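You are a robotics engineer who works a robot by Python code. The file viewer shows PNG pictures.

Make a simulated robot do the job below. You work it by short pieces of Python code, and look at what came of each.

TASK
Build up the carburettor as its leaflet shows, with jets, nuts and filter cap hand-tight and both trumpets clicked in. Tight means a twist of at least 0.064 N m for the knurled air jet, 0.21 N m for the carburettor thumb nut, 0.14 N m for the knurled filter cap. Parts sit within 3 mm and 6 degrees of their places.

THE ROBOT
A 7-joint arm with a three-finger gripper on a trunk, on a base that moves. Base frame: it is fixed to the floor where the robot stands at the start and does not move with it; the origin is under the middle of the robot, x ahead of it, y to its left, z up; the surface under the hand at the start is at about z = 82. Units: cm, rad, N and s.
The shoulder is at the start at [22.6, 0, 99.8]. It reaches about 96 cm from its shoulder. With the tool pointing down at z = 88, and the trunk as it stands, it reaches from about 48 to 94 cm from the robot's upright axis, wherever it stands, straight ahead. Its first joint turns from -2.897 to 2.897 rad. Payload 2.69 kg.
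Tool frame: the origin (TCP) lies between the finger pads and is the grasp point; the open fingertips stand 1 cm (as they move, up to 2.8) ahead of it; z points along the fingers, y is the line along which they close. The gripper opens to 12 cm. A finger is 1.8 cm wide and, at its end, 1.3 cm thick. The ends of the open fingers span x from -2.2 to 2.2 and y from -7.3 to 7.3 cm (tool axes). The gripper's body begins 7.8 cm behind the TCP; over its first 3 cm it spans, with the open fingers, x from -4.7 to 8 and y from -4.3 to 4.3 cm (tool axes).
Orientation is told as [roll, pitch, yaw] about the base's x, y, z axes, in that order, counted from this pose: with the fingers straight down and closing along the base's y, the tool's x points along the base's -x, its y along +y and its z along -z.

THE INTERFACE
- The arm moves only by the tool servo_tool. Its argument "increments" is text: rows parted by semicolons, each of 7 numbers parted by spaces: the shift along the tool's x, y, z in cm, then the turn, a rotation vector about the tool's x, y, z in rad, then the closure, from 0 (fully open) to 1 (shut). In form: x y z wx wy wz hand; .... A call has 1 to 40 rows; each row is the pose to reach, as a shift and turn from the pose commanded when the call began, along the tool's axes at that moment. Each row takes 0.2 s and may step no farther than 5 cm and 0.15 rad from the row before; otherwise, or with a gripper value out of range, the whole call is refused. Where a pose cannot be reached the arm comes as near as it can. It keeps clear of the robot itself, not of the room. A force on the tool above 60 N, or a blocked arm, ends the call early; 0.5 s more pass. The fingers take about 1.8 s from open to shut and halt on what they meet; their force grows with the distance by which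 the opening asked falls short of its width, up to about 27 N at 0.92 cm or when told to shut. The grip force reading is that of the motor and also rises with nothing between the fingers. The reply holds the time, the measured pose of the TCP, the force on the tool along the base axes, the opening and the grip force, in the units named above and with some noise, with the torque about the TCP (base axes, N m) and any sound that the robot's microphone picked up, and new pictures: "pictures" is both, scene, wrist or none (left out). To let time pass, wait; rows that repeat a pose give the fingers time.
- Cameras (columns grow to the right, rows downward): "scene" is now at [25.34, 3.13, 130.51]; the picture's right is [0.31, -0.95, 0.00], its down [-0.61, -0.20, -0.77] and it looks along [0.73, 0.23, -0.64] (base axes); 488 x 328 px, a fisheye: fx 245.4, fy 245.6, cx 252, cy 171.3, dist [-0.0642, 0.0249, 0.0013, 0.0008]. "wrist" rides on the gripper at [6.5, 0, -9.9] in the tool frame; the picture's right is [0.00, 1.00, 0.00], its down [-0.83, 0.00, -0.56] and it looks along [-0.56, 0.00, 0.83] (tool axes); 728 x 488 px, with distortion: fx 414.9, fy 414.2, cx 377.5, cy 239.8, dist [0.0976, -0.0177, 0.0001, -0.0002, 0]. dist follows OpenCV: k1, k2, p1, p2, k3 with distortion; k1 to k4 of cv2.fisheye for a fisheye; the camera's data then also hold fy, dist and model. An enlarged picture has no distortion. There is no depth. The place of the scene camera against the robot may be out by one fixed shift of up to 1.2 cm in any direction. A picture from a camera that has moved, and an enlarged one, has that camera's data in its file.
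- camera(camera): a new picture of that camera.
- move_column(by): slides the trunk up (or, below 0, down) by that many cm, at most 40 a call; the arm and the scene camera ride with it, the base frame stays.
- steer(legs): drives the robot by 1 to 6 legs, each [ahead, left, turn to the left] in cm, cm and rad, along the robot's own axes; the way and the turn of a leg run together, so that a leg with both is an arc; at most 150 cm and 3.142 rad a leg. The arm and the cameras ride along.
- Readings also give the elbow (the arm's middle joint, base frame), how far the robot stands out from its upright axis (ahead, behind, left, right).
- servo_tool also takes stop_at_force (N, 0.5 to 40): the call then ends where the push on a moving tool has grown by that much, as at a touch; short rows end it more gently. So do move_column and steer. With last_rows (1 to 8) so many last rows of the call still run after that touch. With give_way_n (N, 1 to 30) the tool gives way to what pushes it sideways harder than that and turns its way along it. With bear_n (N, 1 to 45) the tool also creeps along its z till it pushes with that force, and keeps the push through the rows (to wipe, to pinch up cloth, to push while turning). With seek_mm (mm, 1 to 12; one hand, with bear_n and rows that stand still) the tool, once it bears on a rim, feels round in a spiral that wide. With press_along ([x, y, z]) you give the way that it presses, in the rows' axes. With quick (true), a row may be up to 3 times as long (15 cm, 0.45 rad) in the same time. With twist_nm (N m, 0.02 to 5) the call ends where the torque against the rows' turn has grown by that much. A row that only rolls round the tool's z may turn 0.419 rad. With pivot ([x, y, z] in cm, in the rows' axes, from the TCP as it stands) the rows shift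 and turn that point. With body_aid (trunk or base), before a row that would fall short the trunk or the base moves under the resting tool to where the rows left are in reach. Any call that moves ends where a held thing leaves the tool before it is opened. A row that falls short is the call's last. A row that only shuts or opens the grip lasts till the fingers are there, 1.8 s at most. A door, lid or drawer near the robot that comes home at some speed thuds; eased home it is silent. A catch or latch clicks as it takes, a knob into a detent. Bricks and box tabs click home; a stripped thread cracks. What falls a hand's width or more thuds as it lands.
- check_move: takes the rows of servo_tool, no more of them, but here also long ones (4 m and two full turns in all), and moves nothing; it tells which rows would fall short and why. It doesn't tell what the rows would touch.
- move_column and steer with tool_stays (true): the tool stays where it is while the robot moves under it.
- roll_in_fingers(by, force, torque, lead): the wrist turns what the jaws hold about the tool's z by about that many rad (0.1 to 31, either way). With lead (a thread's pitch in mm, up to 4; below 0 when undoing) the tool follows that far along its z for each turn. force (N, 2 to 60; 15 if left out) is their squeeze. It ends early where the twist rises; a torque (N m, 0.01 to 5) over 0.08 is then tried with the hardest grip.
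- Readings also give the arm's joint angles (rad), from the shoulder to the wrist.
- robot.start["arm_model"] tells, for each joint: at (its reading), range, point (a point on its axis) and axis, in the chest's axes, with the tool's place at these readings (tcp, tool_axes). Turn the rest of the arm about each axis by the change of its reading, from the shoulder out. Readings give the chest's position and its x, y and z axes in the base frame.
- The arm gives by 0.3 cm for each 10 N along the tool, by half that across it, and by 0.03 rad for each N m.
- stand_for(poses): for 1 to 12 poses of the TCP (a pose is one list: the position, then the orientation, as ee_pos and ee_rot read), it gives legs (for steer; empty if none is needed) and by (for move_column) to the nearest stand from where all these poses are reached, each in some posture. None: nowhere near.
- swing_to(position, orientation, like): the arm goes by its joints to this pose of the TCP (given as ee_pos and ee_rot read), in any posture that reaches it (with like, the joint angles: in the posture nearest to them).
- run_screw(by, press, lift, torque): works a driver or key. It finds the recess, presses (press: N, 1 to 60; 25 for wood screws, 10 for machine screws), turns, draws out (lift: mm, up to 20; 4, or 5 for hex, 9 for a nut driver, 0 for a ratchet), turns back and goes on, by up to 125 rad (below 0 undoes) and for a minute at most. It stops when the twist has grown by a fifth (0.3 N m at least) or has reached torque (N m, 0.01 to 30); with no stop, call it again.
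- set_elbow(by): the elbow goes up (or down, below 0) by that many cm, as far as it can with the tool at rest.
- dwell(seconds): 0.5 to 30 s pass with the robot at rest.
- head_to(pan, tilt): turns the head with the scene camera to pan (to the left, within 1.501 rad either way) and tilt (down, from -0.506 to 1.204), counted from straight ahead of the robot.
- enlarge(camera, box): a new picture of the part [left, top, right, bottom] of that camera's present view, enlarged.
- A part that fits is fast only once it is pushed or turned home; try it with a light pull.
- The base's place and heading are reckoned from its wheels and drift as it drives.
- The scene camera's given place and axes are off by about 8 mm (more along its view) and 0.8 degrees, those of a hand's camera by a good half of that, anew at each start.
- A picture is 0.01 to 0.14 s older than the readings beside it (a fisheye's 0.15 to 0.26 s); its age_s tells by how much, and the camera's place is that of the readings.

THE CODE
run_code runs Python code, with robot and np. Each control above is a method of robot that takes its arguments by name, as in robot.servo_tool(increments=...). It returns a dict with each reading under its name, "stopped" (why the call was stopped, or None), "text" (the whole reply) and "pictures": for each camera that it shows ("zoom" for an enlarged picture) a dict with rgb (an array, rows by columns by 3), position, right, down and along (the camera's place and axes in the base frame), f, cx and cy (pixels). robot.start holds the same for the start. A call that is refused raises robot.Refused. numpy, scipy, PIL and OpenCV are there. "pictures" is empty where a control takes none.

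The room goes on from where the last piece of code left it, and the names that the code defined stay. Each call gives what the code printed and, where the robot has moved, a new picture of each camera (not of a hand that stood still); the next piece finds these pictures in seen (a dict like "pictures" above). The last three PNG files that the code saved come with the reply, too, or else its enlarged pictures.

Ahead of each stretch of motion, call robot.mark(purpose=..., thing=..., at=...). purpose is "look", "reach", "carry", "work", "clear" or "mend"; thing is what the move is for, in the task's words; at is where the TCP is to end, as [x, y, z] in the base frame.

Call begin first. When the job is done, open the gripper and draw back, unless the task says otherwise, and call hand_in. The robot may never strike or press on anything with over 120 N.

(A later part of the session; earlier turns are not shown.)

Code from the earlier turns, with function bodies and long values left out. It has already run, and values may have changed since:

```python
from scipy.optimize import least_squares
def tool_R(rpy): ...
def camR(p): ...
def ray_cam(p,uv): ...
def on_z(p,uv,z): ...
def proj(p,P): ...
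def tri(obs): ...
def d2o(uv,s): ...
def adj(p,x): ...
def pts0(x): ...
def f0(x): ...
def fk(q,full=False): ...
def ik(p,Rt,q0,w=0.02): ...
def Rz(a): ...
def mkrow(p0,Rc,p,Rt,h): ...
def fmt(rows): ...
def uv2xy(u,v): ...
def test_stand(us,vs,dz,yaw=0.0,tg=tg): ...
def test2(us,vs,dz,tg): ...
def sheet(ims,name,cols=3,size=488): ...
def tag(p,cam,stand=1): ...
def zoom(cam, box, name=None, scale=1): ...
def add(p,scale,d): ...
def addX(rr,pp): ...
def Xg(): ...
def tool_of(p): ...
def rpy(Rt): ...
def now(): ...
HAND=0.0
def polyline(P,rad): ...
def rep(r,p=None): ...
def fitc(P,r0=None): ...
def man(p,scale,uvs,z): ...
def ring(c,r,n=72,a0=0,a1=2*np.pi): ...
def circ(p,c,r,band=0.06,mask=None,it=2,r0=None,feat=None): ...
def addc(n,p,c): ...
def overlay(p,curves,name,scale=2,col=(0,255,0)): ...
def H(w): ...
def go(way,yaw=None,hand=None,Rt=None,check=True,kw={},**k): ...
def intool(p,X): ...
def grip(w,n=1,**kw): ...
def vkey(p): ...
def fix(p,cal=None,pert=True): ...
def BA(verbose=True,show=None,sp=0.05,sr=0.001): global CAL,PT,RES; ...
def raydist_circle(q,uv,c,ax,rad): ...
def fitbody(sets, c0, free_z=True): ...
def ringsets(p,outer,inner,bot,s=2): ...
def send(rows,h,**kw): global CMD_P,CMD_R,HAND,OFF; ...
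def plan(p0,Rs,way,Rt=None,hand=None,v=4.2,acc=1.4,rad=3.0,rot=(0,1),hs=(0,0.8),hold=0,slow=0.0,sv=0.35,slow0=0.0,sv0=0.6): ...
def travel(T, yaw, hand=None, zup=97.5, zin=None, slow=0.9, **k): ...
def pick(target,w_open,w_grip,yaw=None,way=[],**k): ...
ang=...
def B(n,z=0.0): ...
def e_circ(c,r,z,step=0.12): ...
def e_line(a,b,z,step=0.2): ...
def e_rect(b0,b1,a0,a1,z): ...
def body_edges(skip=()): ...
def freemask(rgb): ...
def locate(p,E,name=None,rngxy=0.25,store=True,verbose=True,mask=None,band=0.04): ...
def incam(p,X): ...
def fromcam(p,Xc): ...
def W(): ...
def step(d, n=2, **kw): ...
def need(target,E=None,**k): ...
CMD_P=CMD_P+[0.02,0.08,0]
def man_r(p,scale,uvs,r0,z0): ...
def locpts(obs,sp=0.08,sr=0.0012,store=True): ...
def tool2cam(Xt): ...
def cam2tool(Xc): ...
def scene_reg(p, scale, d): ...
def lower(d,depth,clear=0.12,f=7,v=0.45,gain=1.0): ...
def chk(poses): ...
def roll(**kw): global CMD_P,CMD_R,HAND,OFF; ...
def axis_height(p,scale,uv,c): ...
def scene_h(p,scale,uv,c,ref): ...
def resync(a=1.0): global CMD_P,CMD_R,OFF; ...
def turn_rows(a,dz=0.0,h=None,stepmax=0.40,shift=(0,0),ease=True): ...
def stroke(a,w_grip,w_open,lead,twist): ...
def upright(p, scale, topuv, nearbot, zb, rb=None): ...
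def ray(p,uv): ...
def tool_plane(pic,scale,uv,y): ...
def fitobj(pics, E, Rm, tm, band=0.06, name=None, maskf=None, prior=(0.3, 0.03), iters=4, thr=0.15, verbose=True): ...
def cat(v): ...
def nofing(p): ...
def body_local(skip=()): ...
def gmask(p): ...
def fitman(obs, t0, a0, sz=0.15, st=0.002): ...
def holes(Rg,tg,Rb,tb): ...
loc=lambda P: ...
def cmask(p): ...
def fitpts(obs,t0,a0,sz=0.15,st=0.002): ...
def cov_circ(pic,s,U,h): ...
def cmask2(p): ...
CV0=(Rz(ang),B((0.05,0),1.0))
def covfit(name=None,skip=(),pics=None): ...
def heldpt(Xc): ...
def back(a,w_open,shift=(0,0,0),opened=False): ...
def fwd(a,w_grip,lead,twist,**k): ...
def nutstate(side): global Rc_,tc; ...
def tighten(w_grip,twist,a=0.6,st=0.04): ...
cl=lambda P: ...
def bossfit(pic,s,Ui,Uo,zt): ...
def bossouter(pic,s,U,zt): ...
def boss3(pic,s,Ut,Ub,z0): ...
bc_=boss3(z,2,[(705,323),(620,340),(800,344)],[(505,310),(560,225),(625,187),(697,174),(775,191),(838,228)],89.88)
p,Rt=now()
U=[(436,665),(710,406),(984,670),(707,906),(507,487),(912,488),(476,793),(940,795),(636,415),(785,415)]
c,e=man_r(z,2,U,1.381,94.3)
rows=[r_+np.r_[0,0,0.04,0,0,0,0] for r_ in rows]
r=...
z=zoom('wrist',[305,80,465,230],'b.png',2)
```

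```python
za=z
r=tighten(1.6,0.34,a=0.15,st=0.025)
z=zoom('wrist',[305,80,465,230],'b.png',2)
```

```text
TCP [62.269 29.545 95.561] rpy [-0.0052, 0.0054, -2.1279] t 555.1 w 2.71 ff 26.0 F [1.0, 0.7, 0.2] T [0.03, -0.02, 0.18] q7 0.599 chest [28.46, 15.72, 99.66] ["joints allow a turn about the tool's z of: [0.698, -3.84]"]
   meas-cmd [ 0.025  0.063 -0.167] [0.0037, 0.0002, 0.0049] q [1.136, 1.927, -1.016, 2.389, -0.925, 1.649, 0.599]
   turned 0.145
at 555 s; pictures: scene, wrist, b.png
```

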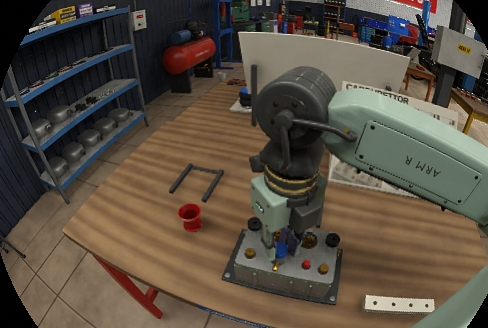

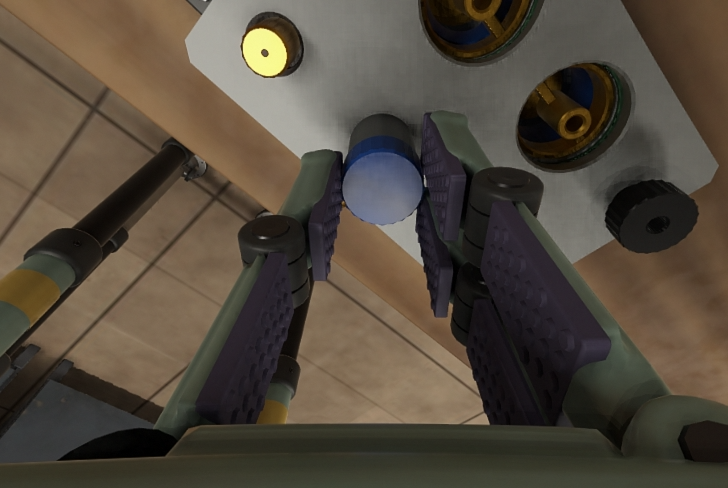

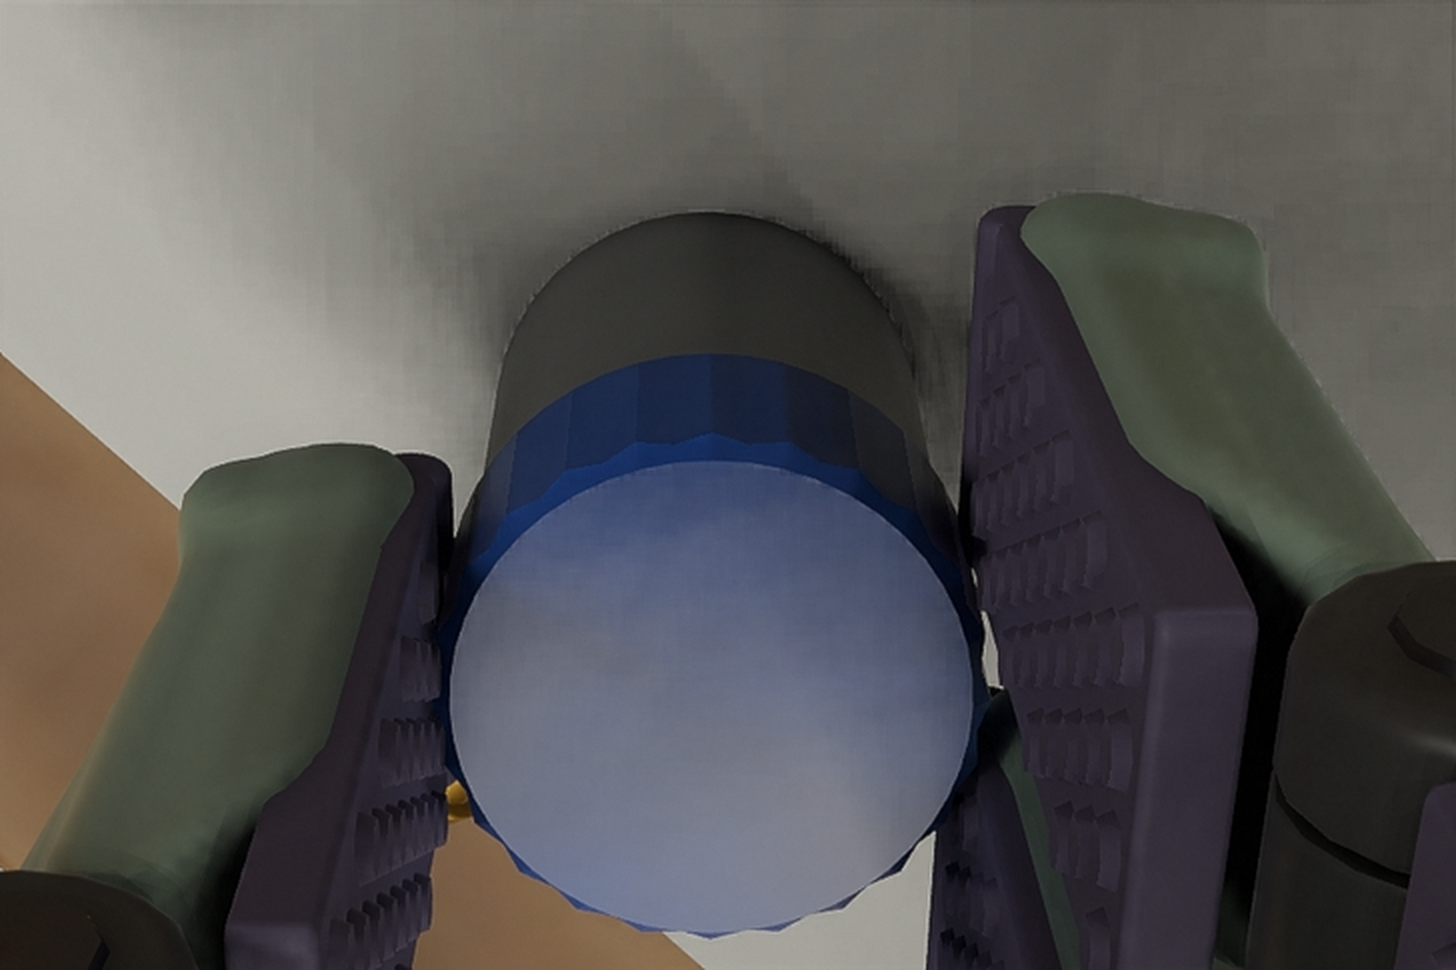

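```python
r=send([np.r_[0,0,0,0,0,0.025*(i+1),HAND] for i in range(2)],HAND,twist_nm=0.15)
if r['stopped']: resync(1.0)
z=zoom('wrist',[305,80,465,230],'b.png',1)
zt=zoom('scene',[168,196,212,240],'a.png',2)
zl=zoom('scene',[378,160,446,200],'c.png',2)
```

```text
TCP [62.158 29.535 95.559] rpy [-0.0066, 0.0042, -2.1758] t 555.7 w 2.69 ff 26.3 F [-0.2, 0.4, 0.1] T [-0.03, -0.03, 0.15] q7 0.637 chest [28.46, 15.72, 99.66] ["joints allow a turn about the tool's z of: [0.524, -3.84]"]
   meas-cmd [-0.086  0.053 -0.17 ] [0.0037, 0.0017, 0.007] q [1.145, 1.937, -1.018, 2.391, -0.92, 1.637, 0.637]
at 556 s; pictures: scene, wrist, b.png, a.png, c.png
```

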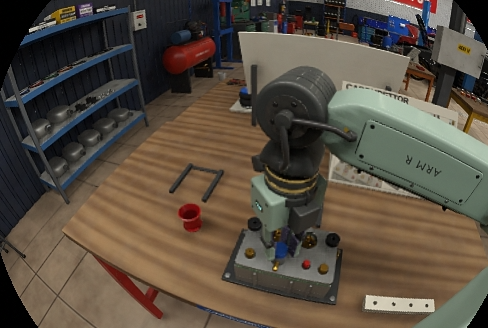

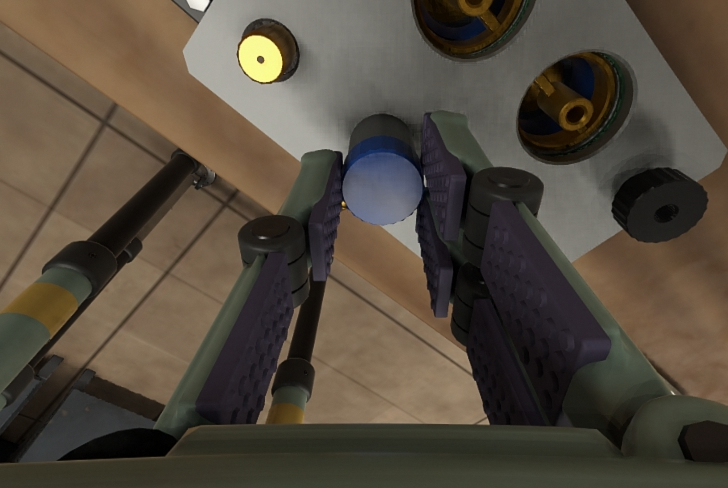

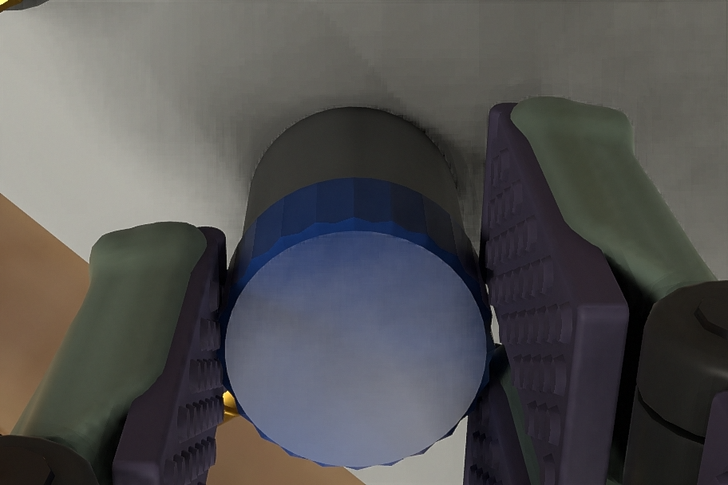

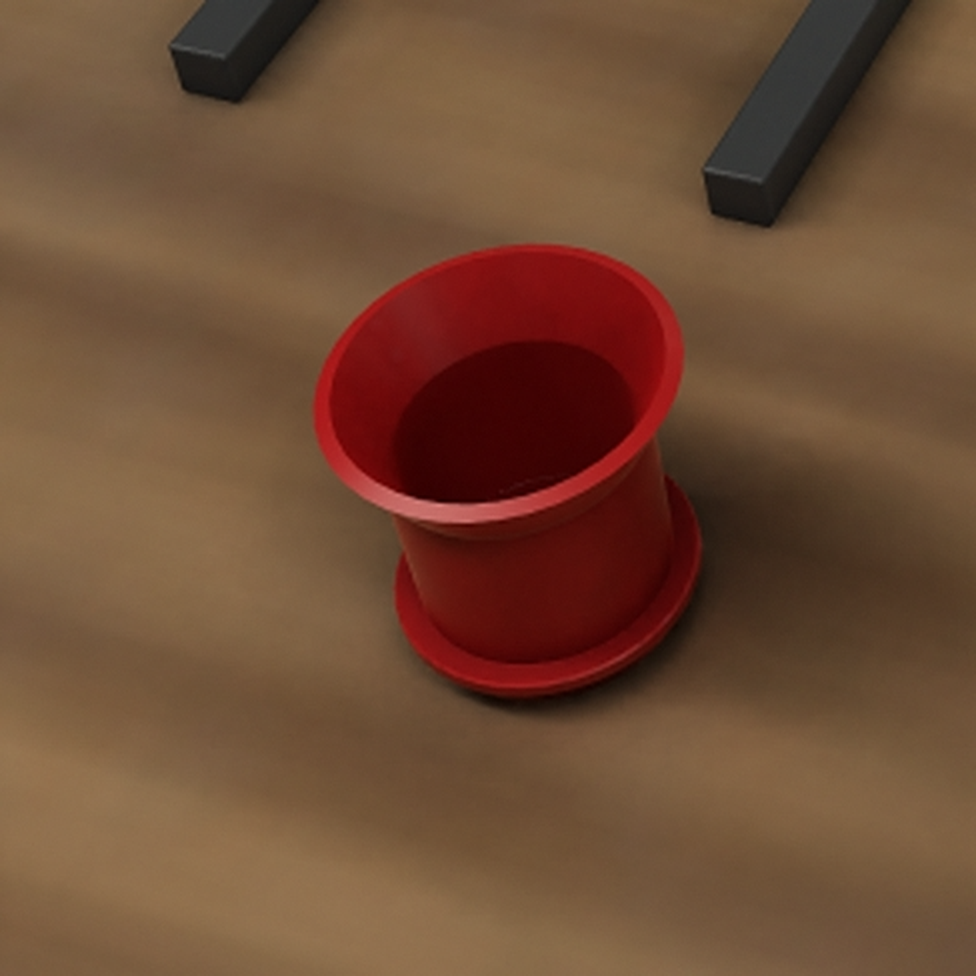

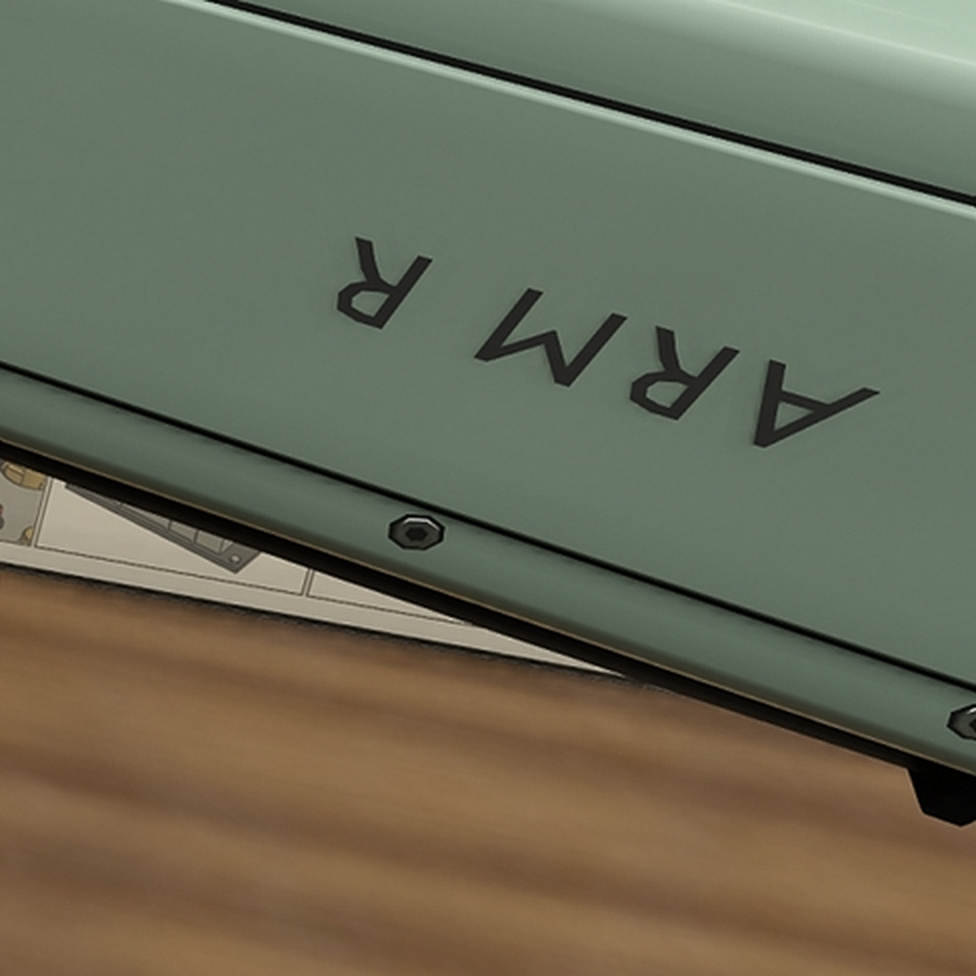

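```python
r=send([np.r_[0,0,0,0,0,0.025*(i+1),HAND] for i in range(4)],HAND,twist_nm=0.14)
if r['stopped']: resync(1.0)
z=zoom('wrist',[305,80,465,230],'b.png',1)
```

```text
TCP [62.25  29.543 95.654] rpy [-0.0044, 0.0049, -2.2754] t 556.8 w 2.69 ff 26.5 F [-0.4, 0.0, -0.3] T [-0.01, 0.02, 0.23] q7 0.721 chest [28.46, 15.73, 99.66] ["joints allow a turn about the tool's z of: [0.524, -4.014]"]
   meas-cmd [ 0.006  0.061 -0.074] [0.003, -0.0012, 0.0074] q [1.159, 1.963, -1.023, 2.391, -0.911, 1.616, 0.721]
at 557 s; pictures: scene, wrist, b.png
```

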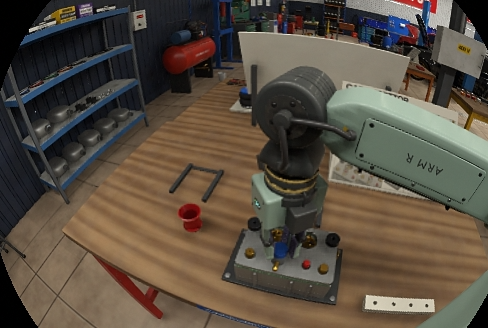

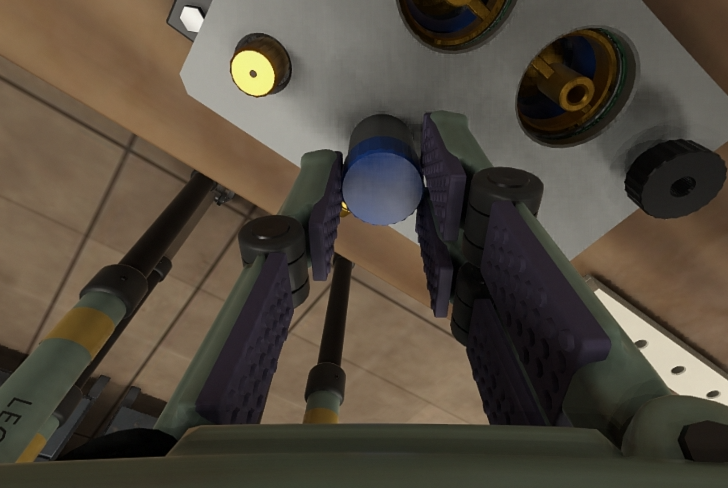

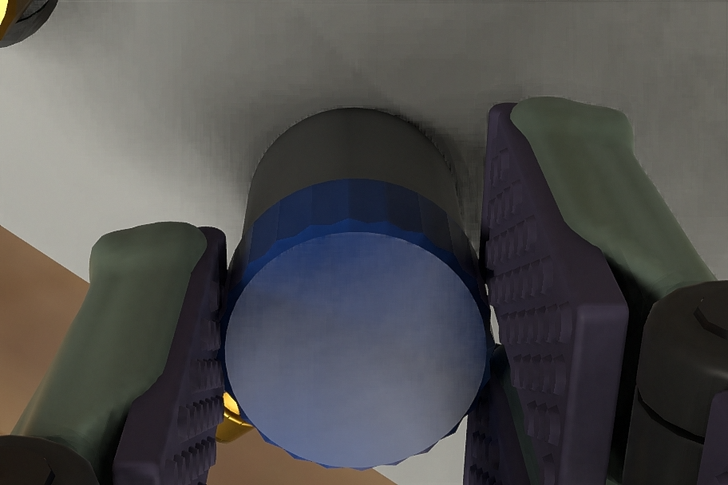

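```python
U=[(314,410),(345,330),(430,268),(540,243),(640,270),(684,355),(655,432),(570,500),(460,524),(360,497)]
c,r_,e=man(zt,2,U,87.1); print(c,r_,e)
robot.mark(purpose='clear',thing='blue filter cap',at=[62.25,29.55,98.5])
r=grip(3.9,1); resync(0.7)
YT=ang-np.pi/2-0.35
T=np.r_[(c[:2]+PT['trA'][:2])/2,91.3]
robot.mark(purpose='reach',thing='red trumpet',at=[float(T[0]),float(T[1]),88.6])
r=travel(T,YT,hand=H(6.7),zup=98.8,zin=97.5,slow0=1.0,rad=2.0,hs=(0.2,0.7))
z=zoom('wrist',[270,40,490,260],'a.png',2)
```

```text
[64.621 53.086 87.1  ] 2.7166216481752805 0.016870358636362992
TCP [62.151 29.55  95.64 ] rpy [-0.0045, 0.0025, -2.2859] t 557.6 w 3.89 ff 0.0 F [0.1, -0.1, 0.3] T [0.01, 0.01, 0.02] q7 0.73 chest [28.46, 15.72, 99.66] ['mean force: [0.33, 0.41, -0.02]', "joints allow a turn about the tool's z of: [0.524, -4.014]"]
   meas-cmd [-0.093  0.068 -0.089] [0.0013, 0.0005, -0.0031] q [1.162, 1.965, -1.023, 2.391, -0.909, 1.613, 0.73]
TCP [64.608 53.112 91.119] rpy [0.0037, -0.0033, -1.6836] t 560.8 w 6.62 ff 0.0 F [1.5, -0.6, 0.4] T [-0.02, 0.01, -0.01] q7 0.422 chest [28.44, 15.71, 100.14] ["joints allow a turn about the tool's z of: [2.618, -3.491]"]
   meas-cmd [ 0.06   0.077 -0.181] [-0.0037, -0.0034, 0.0028] q [0.33, 1.899, -1.395, 1.944, -1.204, 1.613, 0.422]
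at 561 s; pictures: scene, wrist, a.png
```

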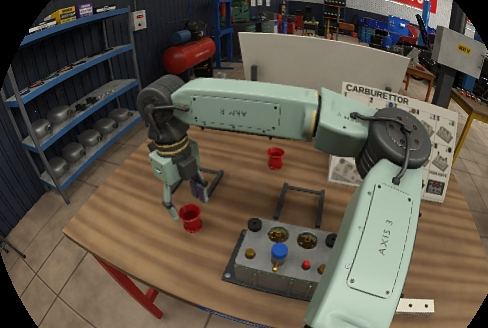

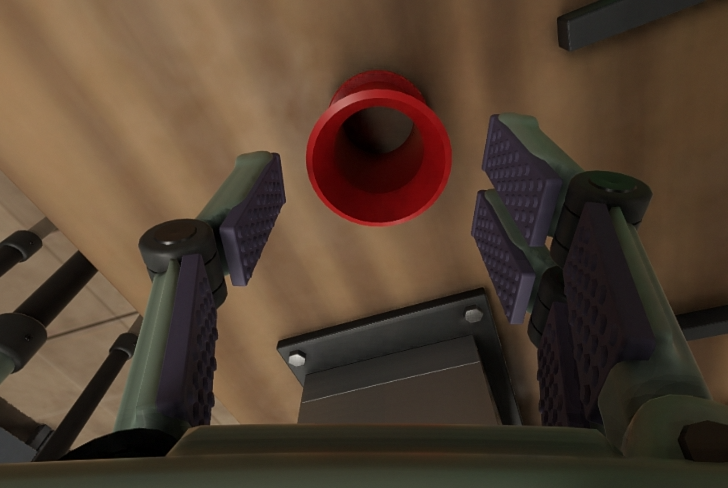

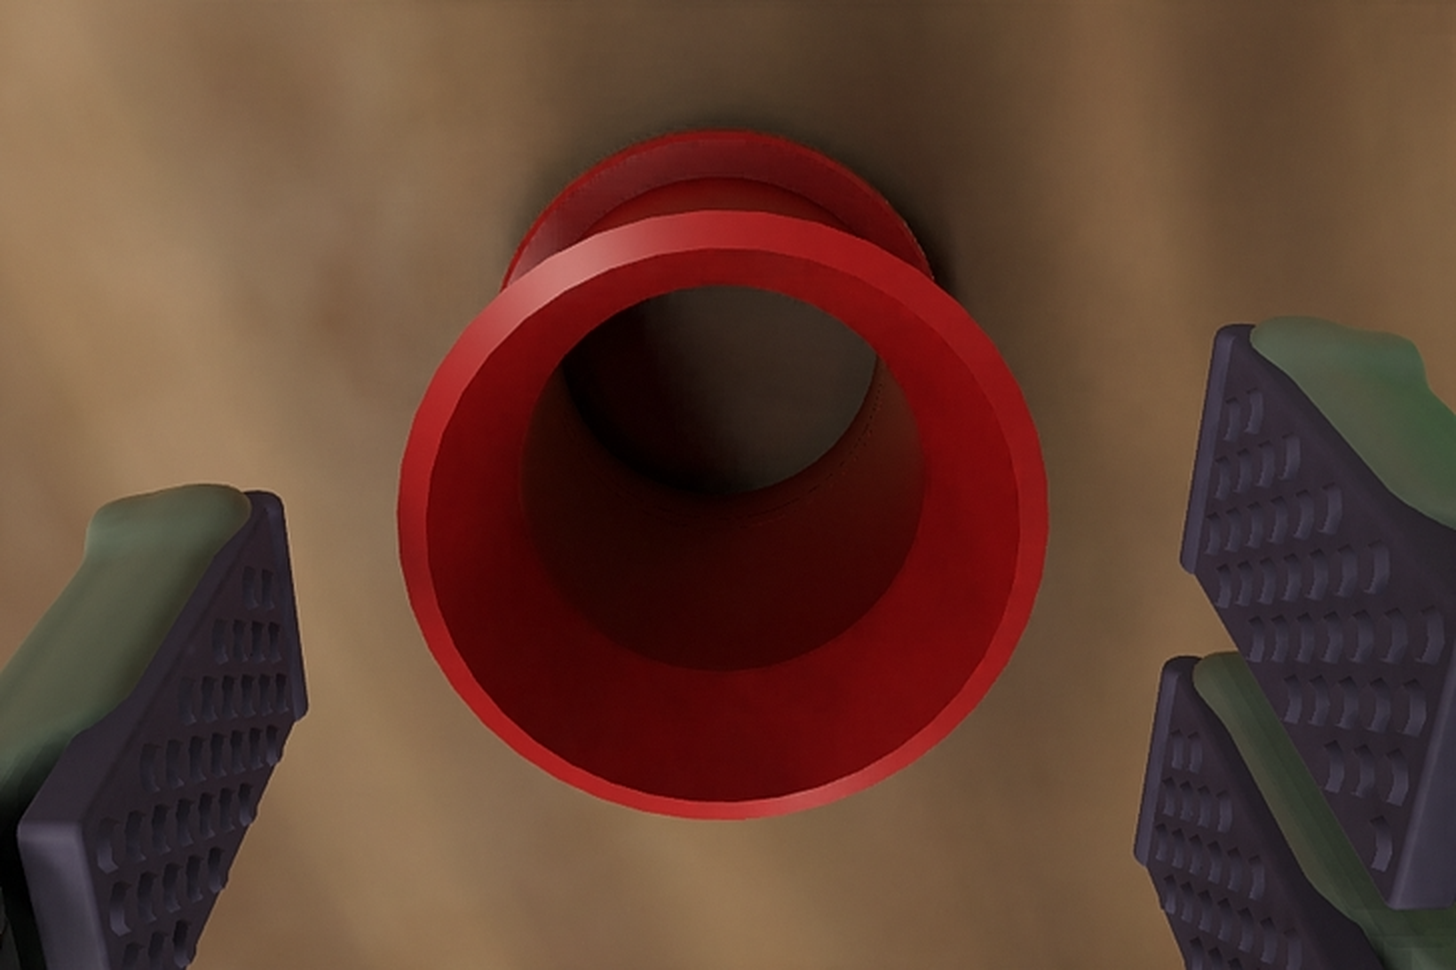

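```python
Uo=[(398,515),(722,210),(1049,510),(725,820),(490,300),(955,297),(960,725),(490,728)]
Ub=[(565,365),(600,440),(660,483),(730,493),(800,470),(860,410),(878,355)]
Uc=[(503,290),(560,195),(640,143),(725,129),(810,147),(890,205),(935,280)]
Ui=[(427,510),(722,247),(1019,510),(725,801),(510,325),(935,325),(940,712),(510,715)]
print('bottom',man(z,2,Ub,81.9))
for zz in (86.7,86.85,87.0): print('rim',man(z,2,Uo,zz),'inner',man(z,2,Ui,zz+0.2))
for zz in (82.5,82.7,82.9): print('collar',man(z,2,Uc,zz))
zt2=zoom('scene',[168,196,212,240],'b.png',2)
```

```text
bottom (array([64.542, 53.148, 81.9  ]), np.float64(1.6826915905080366), np.float64(0.005554048026279235))
rim (array([64.505, 52.951, 86.7  ]), np.float64(2.7714558839000647), np.float64(0.005575901499142777)) inner (array([64.505, 53.01 , 86.9  ]), np.float64(2.494409088398573), np.float64(0.009919976299297195))
rim (array([64.51 , 53.016, 86.85 ]), np.float64(2.743391633985404), np.float64(0.005533342764776572)) inner (array([64.509, 53.076, 87.05 ]), np.float64(2.4687984894184543), np.float64(0.009809935454831109))
rim (array([64.514, 53.081, 87.   ]), np.float64(2.715327442634354), np.float64(0.005490722703604067)) inner (array([64.514, 53.141, 87.2  ]), np.float64(2.443188033822068), np.float64(0.009699925278211285))
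collar (array([64.529, 53.09 , 82.5  ]), np.float64(2.3429797738904266), np.float64(0.001331392679098542))
collar (array([64.534, 53.156, 82.7  ]), np.float64(2.318328507588423), np.float64(0.0013202968725014586))
collar (array([64.538, 53.222, 82.9  ]), np.float64(2.2936773267338046), np.float64(0.0013091379286094273))
at 561 s; pictures: b.png
```

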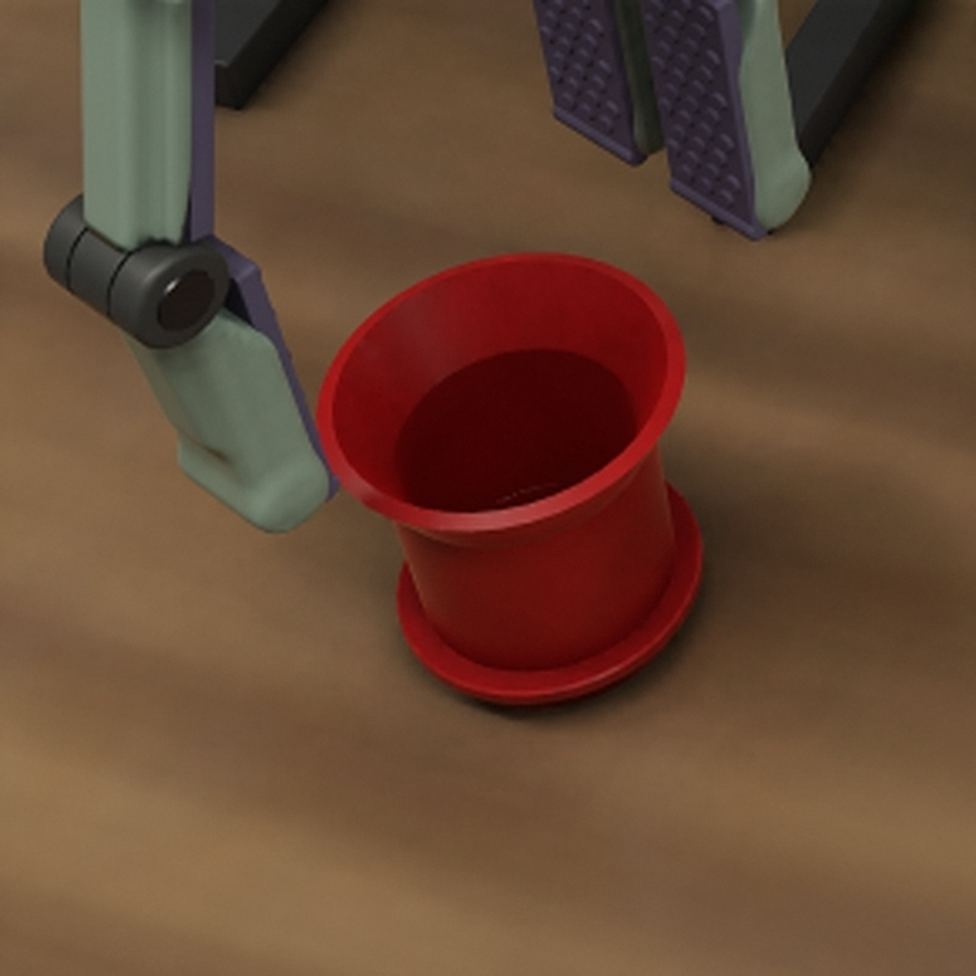

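```python
c,e=man_r(z,2,Uo,2.70,87.1); print(c)
p,Rt=now(); d=c-Rt@np.array([0.13,-0.035,1.45])-p; print(d)
r=pick(CMD_P+d,6.7,4.3,way=[CMD_P+[d[0],d[1],-0.8]])
z=zoom('wrist',[270,60,490,290],'a.png',2); zt2=zoom('scene',[168,196,212,240],'b.png',2)
```

```text
[64.517 53.117 87.082]
[-0.076 -0.123 -2.586]
TCP [64.471 52.888 88.58 ] rpy [0.0022, -0.0049, -1.685] t 562.9 w 5.23 ff 22.6 F [-0.6, 0.4, 0.0] T [0.01, -0.02, 0.0] q7 0.438 chest [28.51, 15.81, 99.68] ['mean force: [0.05, 0.03, 0.2]', "joints allow a turn about the tool's z of: [2.618, -3.491]"]
   meas-cmd [-0.001 -0.024 -0.134] [-0.0051, -0.0016, 0.0014] q [0.332, 1.864, -1.429, 1.976, -1.248, 1.587, 0.438]
at 563 s; pictures: scene, wrist, a.png, b.png
```

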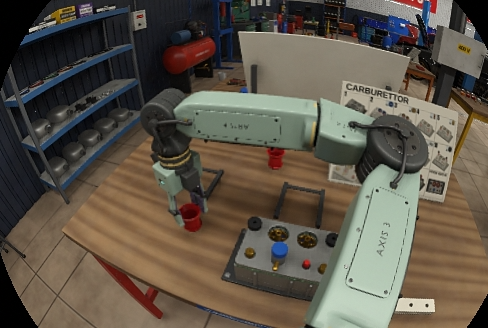

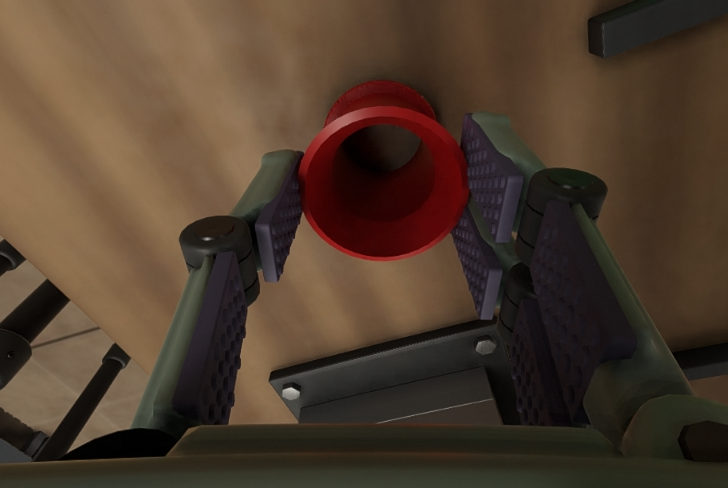

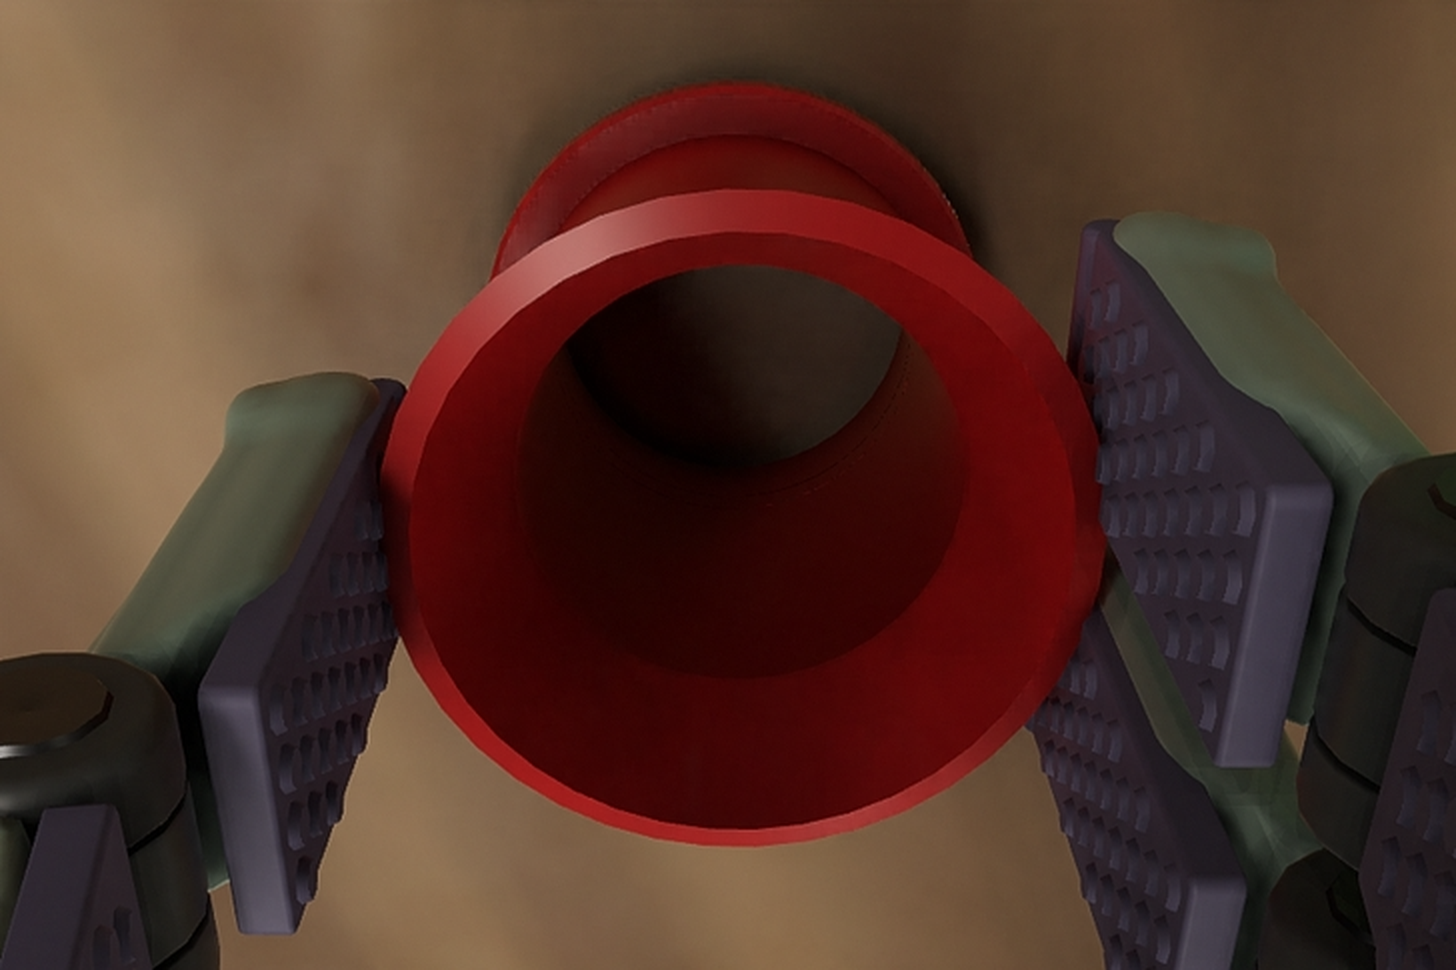

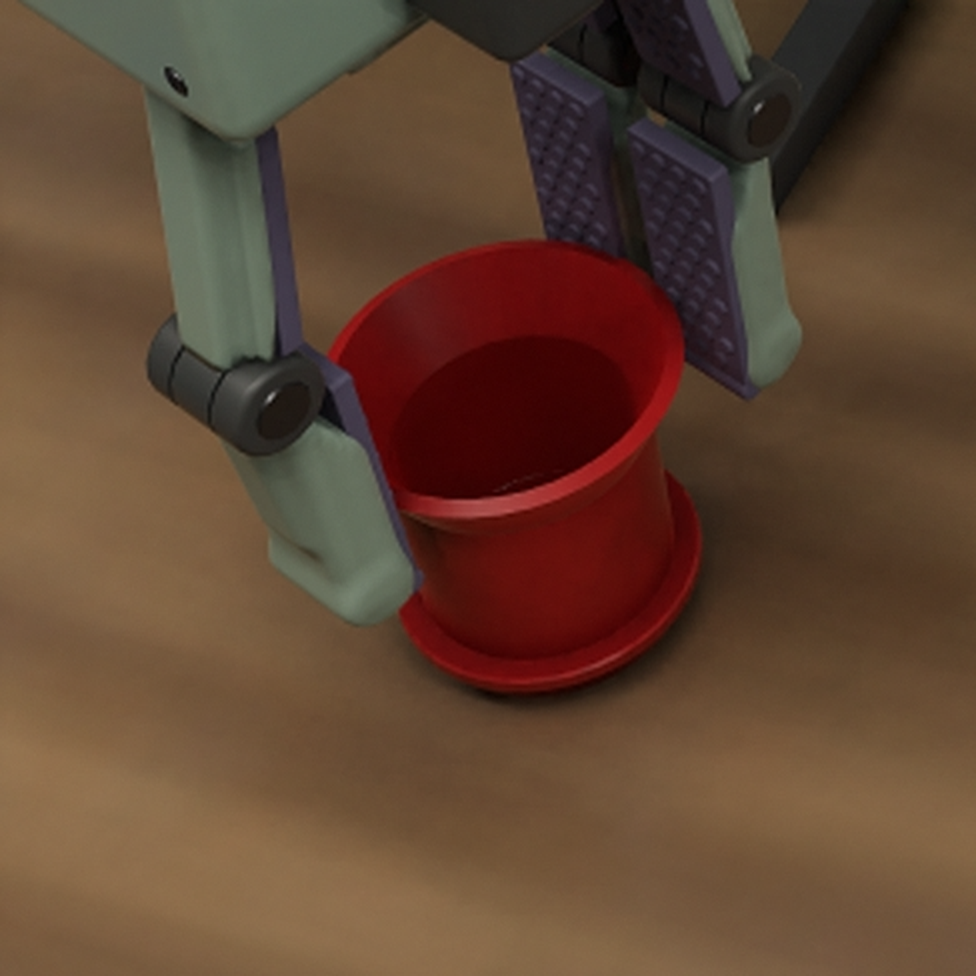

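```python
Uo=[(380,515),(733,189),(1105,530),(742,847),(480,292),(995,278),(1010,735),(490,755)]
Uc=[(492,275),(550,165),(640,100),(735,82),(830,103),(915,165),(970,255)]
def trump(pic,s,Uo,Uc):
    c,e=man_r(pic,s,Uo,2.70,now()[0][2]-1.5); p,Rt=now(); q=fix(pic); P=on_z(q,d2o(Uc,s),c[2]-4.47)
    cc=least_squares(lambda x:np.linalg.norm(P[:,:2]-x,axis=1)-2.325,c[:2]); a,b=Rt.T@(c-p),Rt.T@(np.r_[cc.x,c[2]-4.47]-p)
    print('rim',a,'collar',b,cc.fun.round(2)); return a,b,b+(b-a)*0.8/4.47
TR,TCo,TB=trump(z,2,Uo,Uc); HC=tool2cam(TB)
T=CV0[0]@[2.85,2.9,0]+CV0[1]+[0,0,0.65]-tool_R([0,0,YT])@TB; print(T)
robot.mark(purpose='carry',thing='red trumpet',at=[float(T[0]),float(T[1]),95.9])
r=travel(T,YT,zup=101.0,zin=101.0,slow0=0.8,rad=2.0,v=3.6)
FMASK=[[(262,148),(300,145),(330,80),(440,80),(465,108),(510,110),(610,170),(728,400),(728,430),(500,430),(455,250),(385,265),(305,230),(260,430),(120,430),(175,225)]]
Rc_,tc=covfit('a.png',skip=('sL','sR','boss','boreL2','boreR2','boreL'))
d=Rc_@[2.85,2.9,0]+tc-heldpt(HC); print('need',d)
z=zoom('wrist',[270,60,490,290],'b.png',2); zc=zoom('scene',[250,200,310,260],'c.png',2)
```

```text
rim [0.181 0.004 1.456] collar [ 0.218 -0.017  5.926] [ 0.01 -0.01  0.01  0.01 -0.01 -0.02  0.02]
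[67.749 32.032 97.293]
TCP [67.82  31.924 97.35 ] rpy [0.0015, -0.0035, -1.686] t 566.4 w 5.23 ff 22.9 F [-0.4, -0.1, -1.1] T [-0.02, -0.01, 0.01] q7 0.119 chest [28.46, 15.77, 99.74] ["joints allow a turn about the tool's z of: [2.967, -3.142]"]
   meas-cmd [ 0.072 -0.108  0.057] [-0.0036, -0.0011, 0.0005] q [0.984, 1.883, -1.077, 2.201, -1.025, 1.759, 0.119]
fit t [65.549 28.752 89.96 ] rpy [0.0002, -0.0052, 0.2324] {'boreR': (7, 0.048), 'pump': (29, 0.012), 'jetR': (63, 0.021), 'jetL': (58, 0.01), 'front': (42, 0.008), 'rear': (13, 0.01), 'right': (36, 0.012), 'left': (17, 0.003)}
need [-0.179  0.105 -0.648]
at 566 s; pictures: scene, wrist, a.png, b.png, c.png
```

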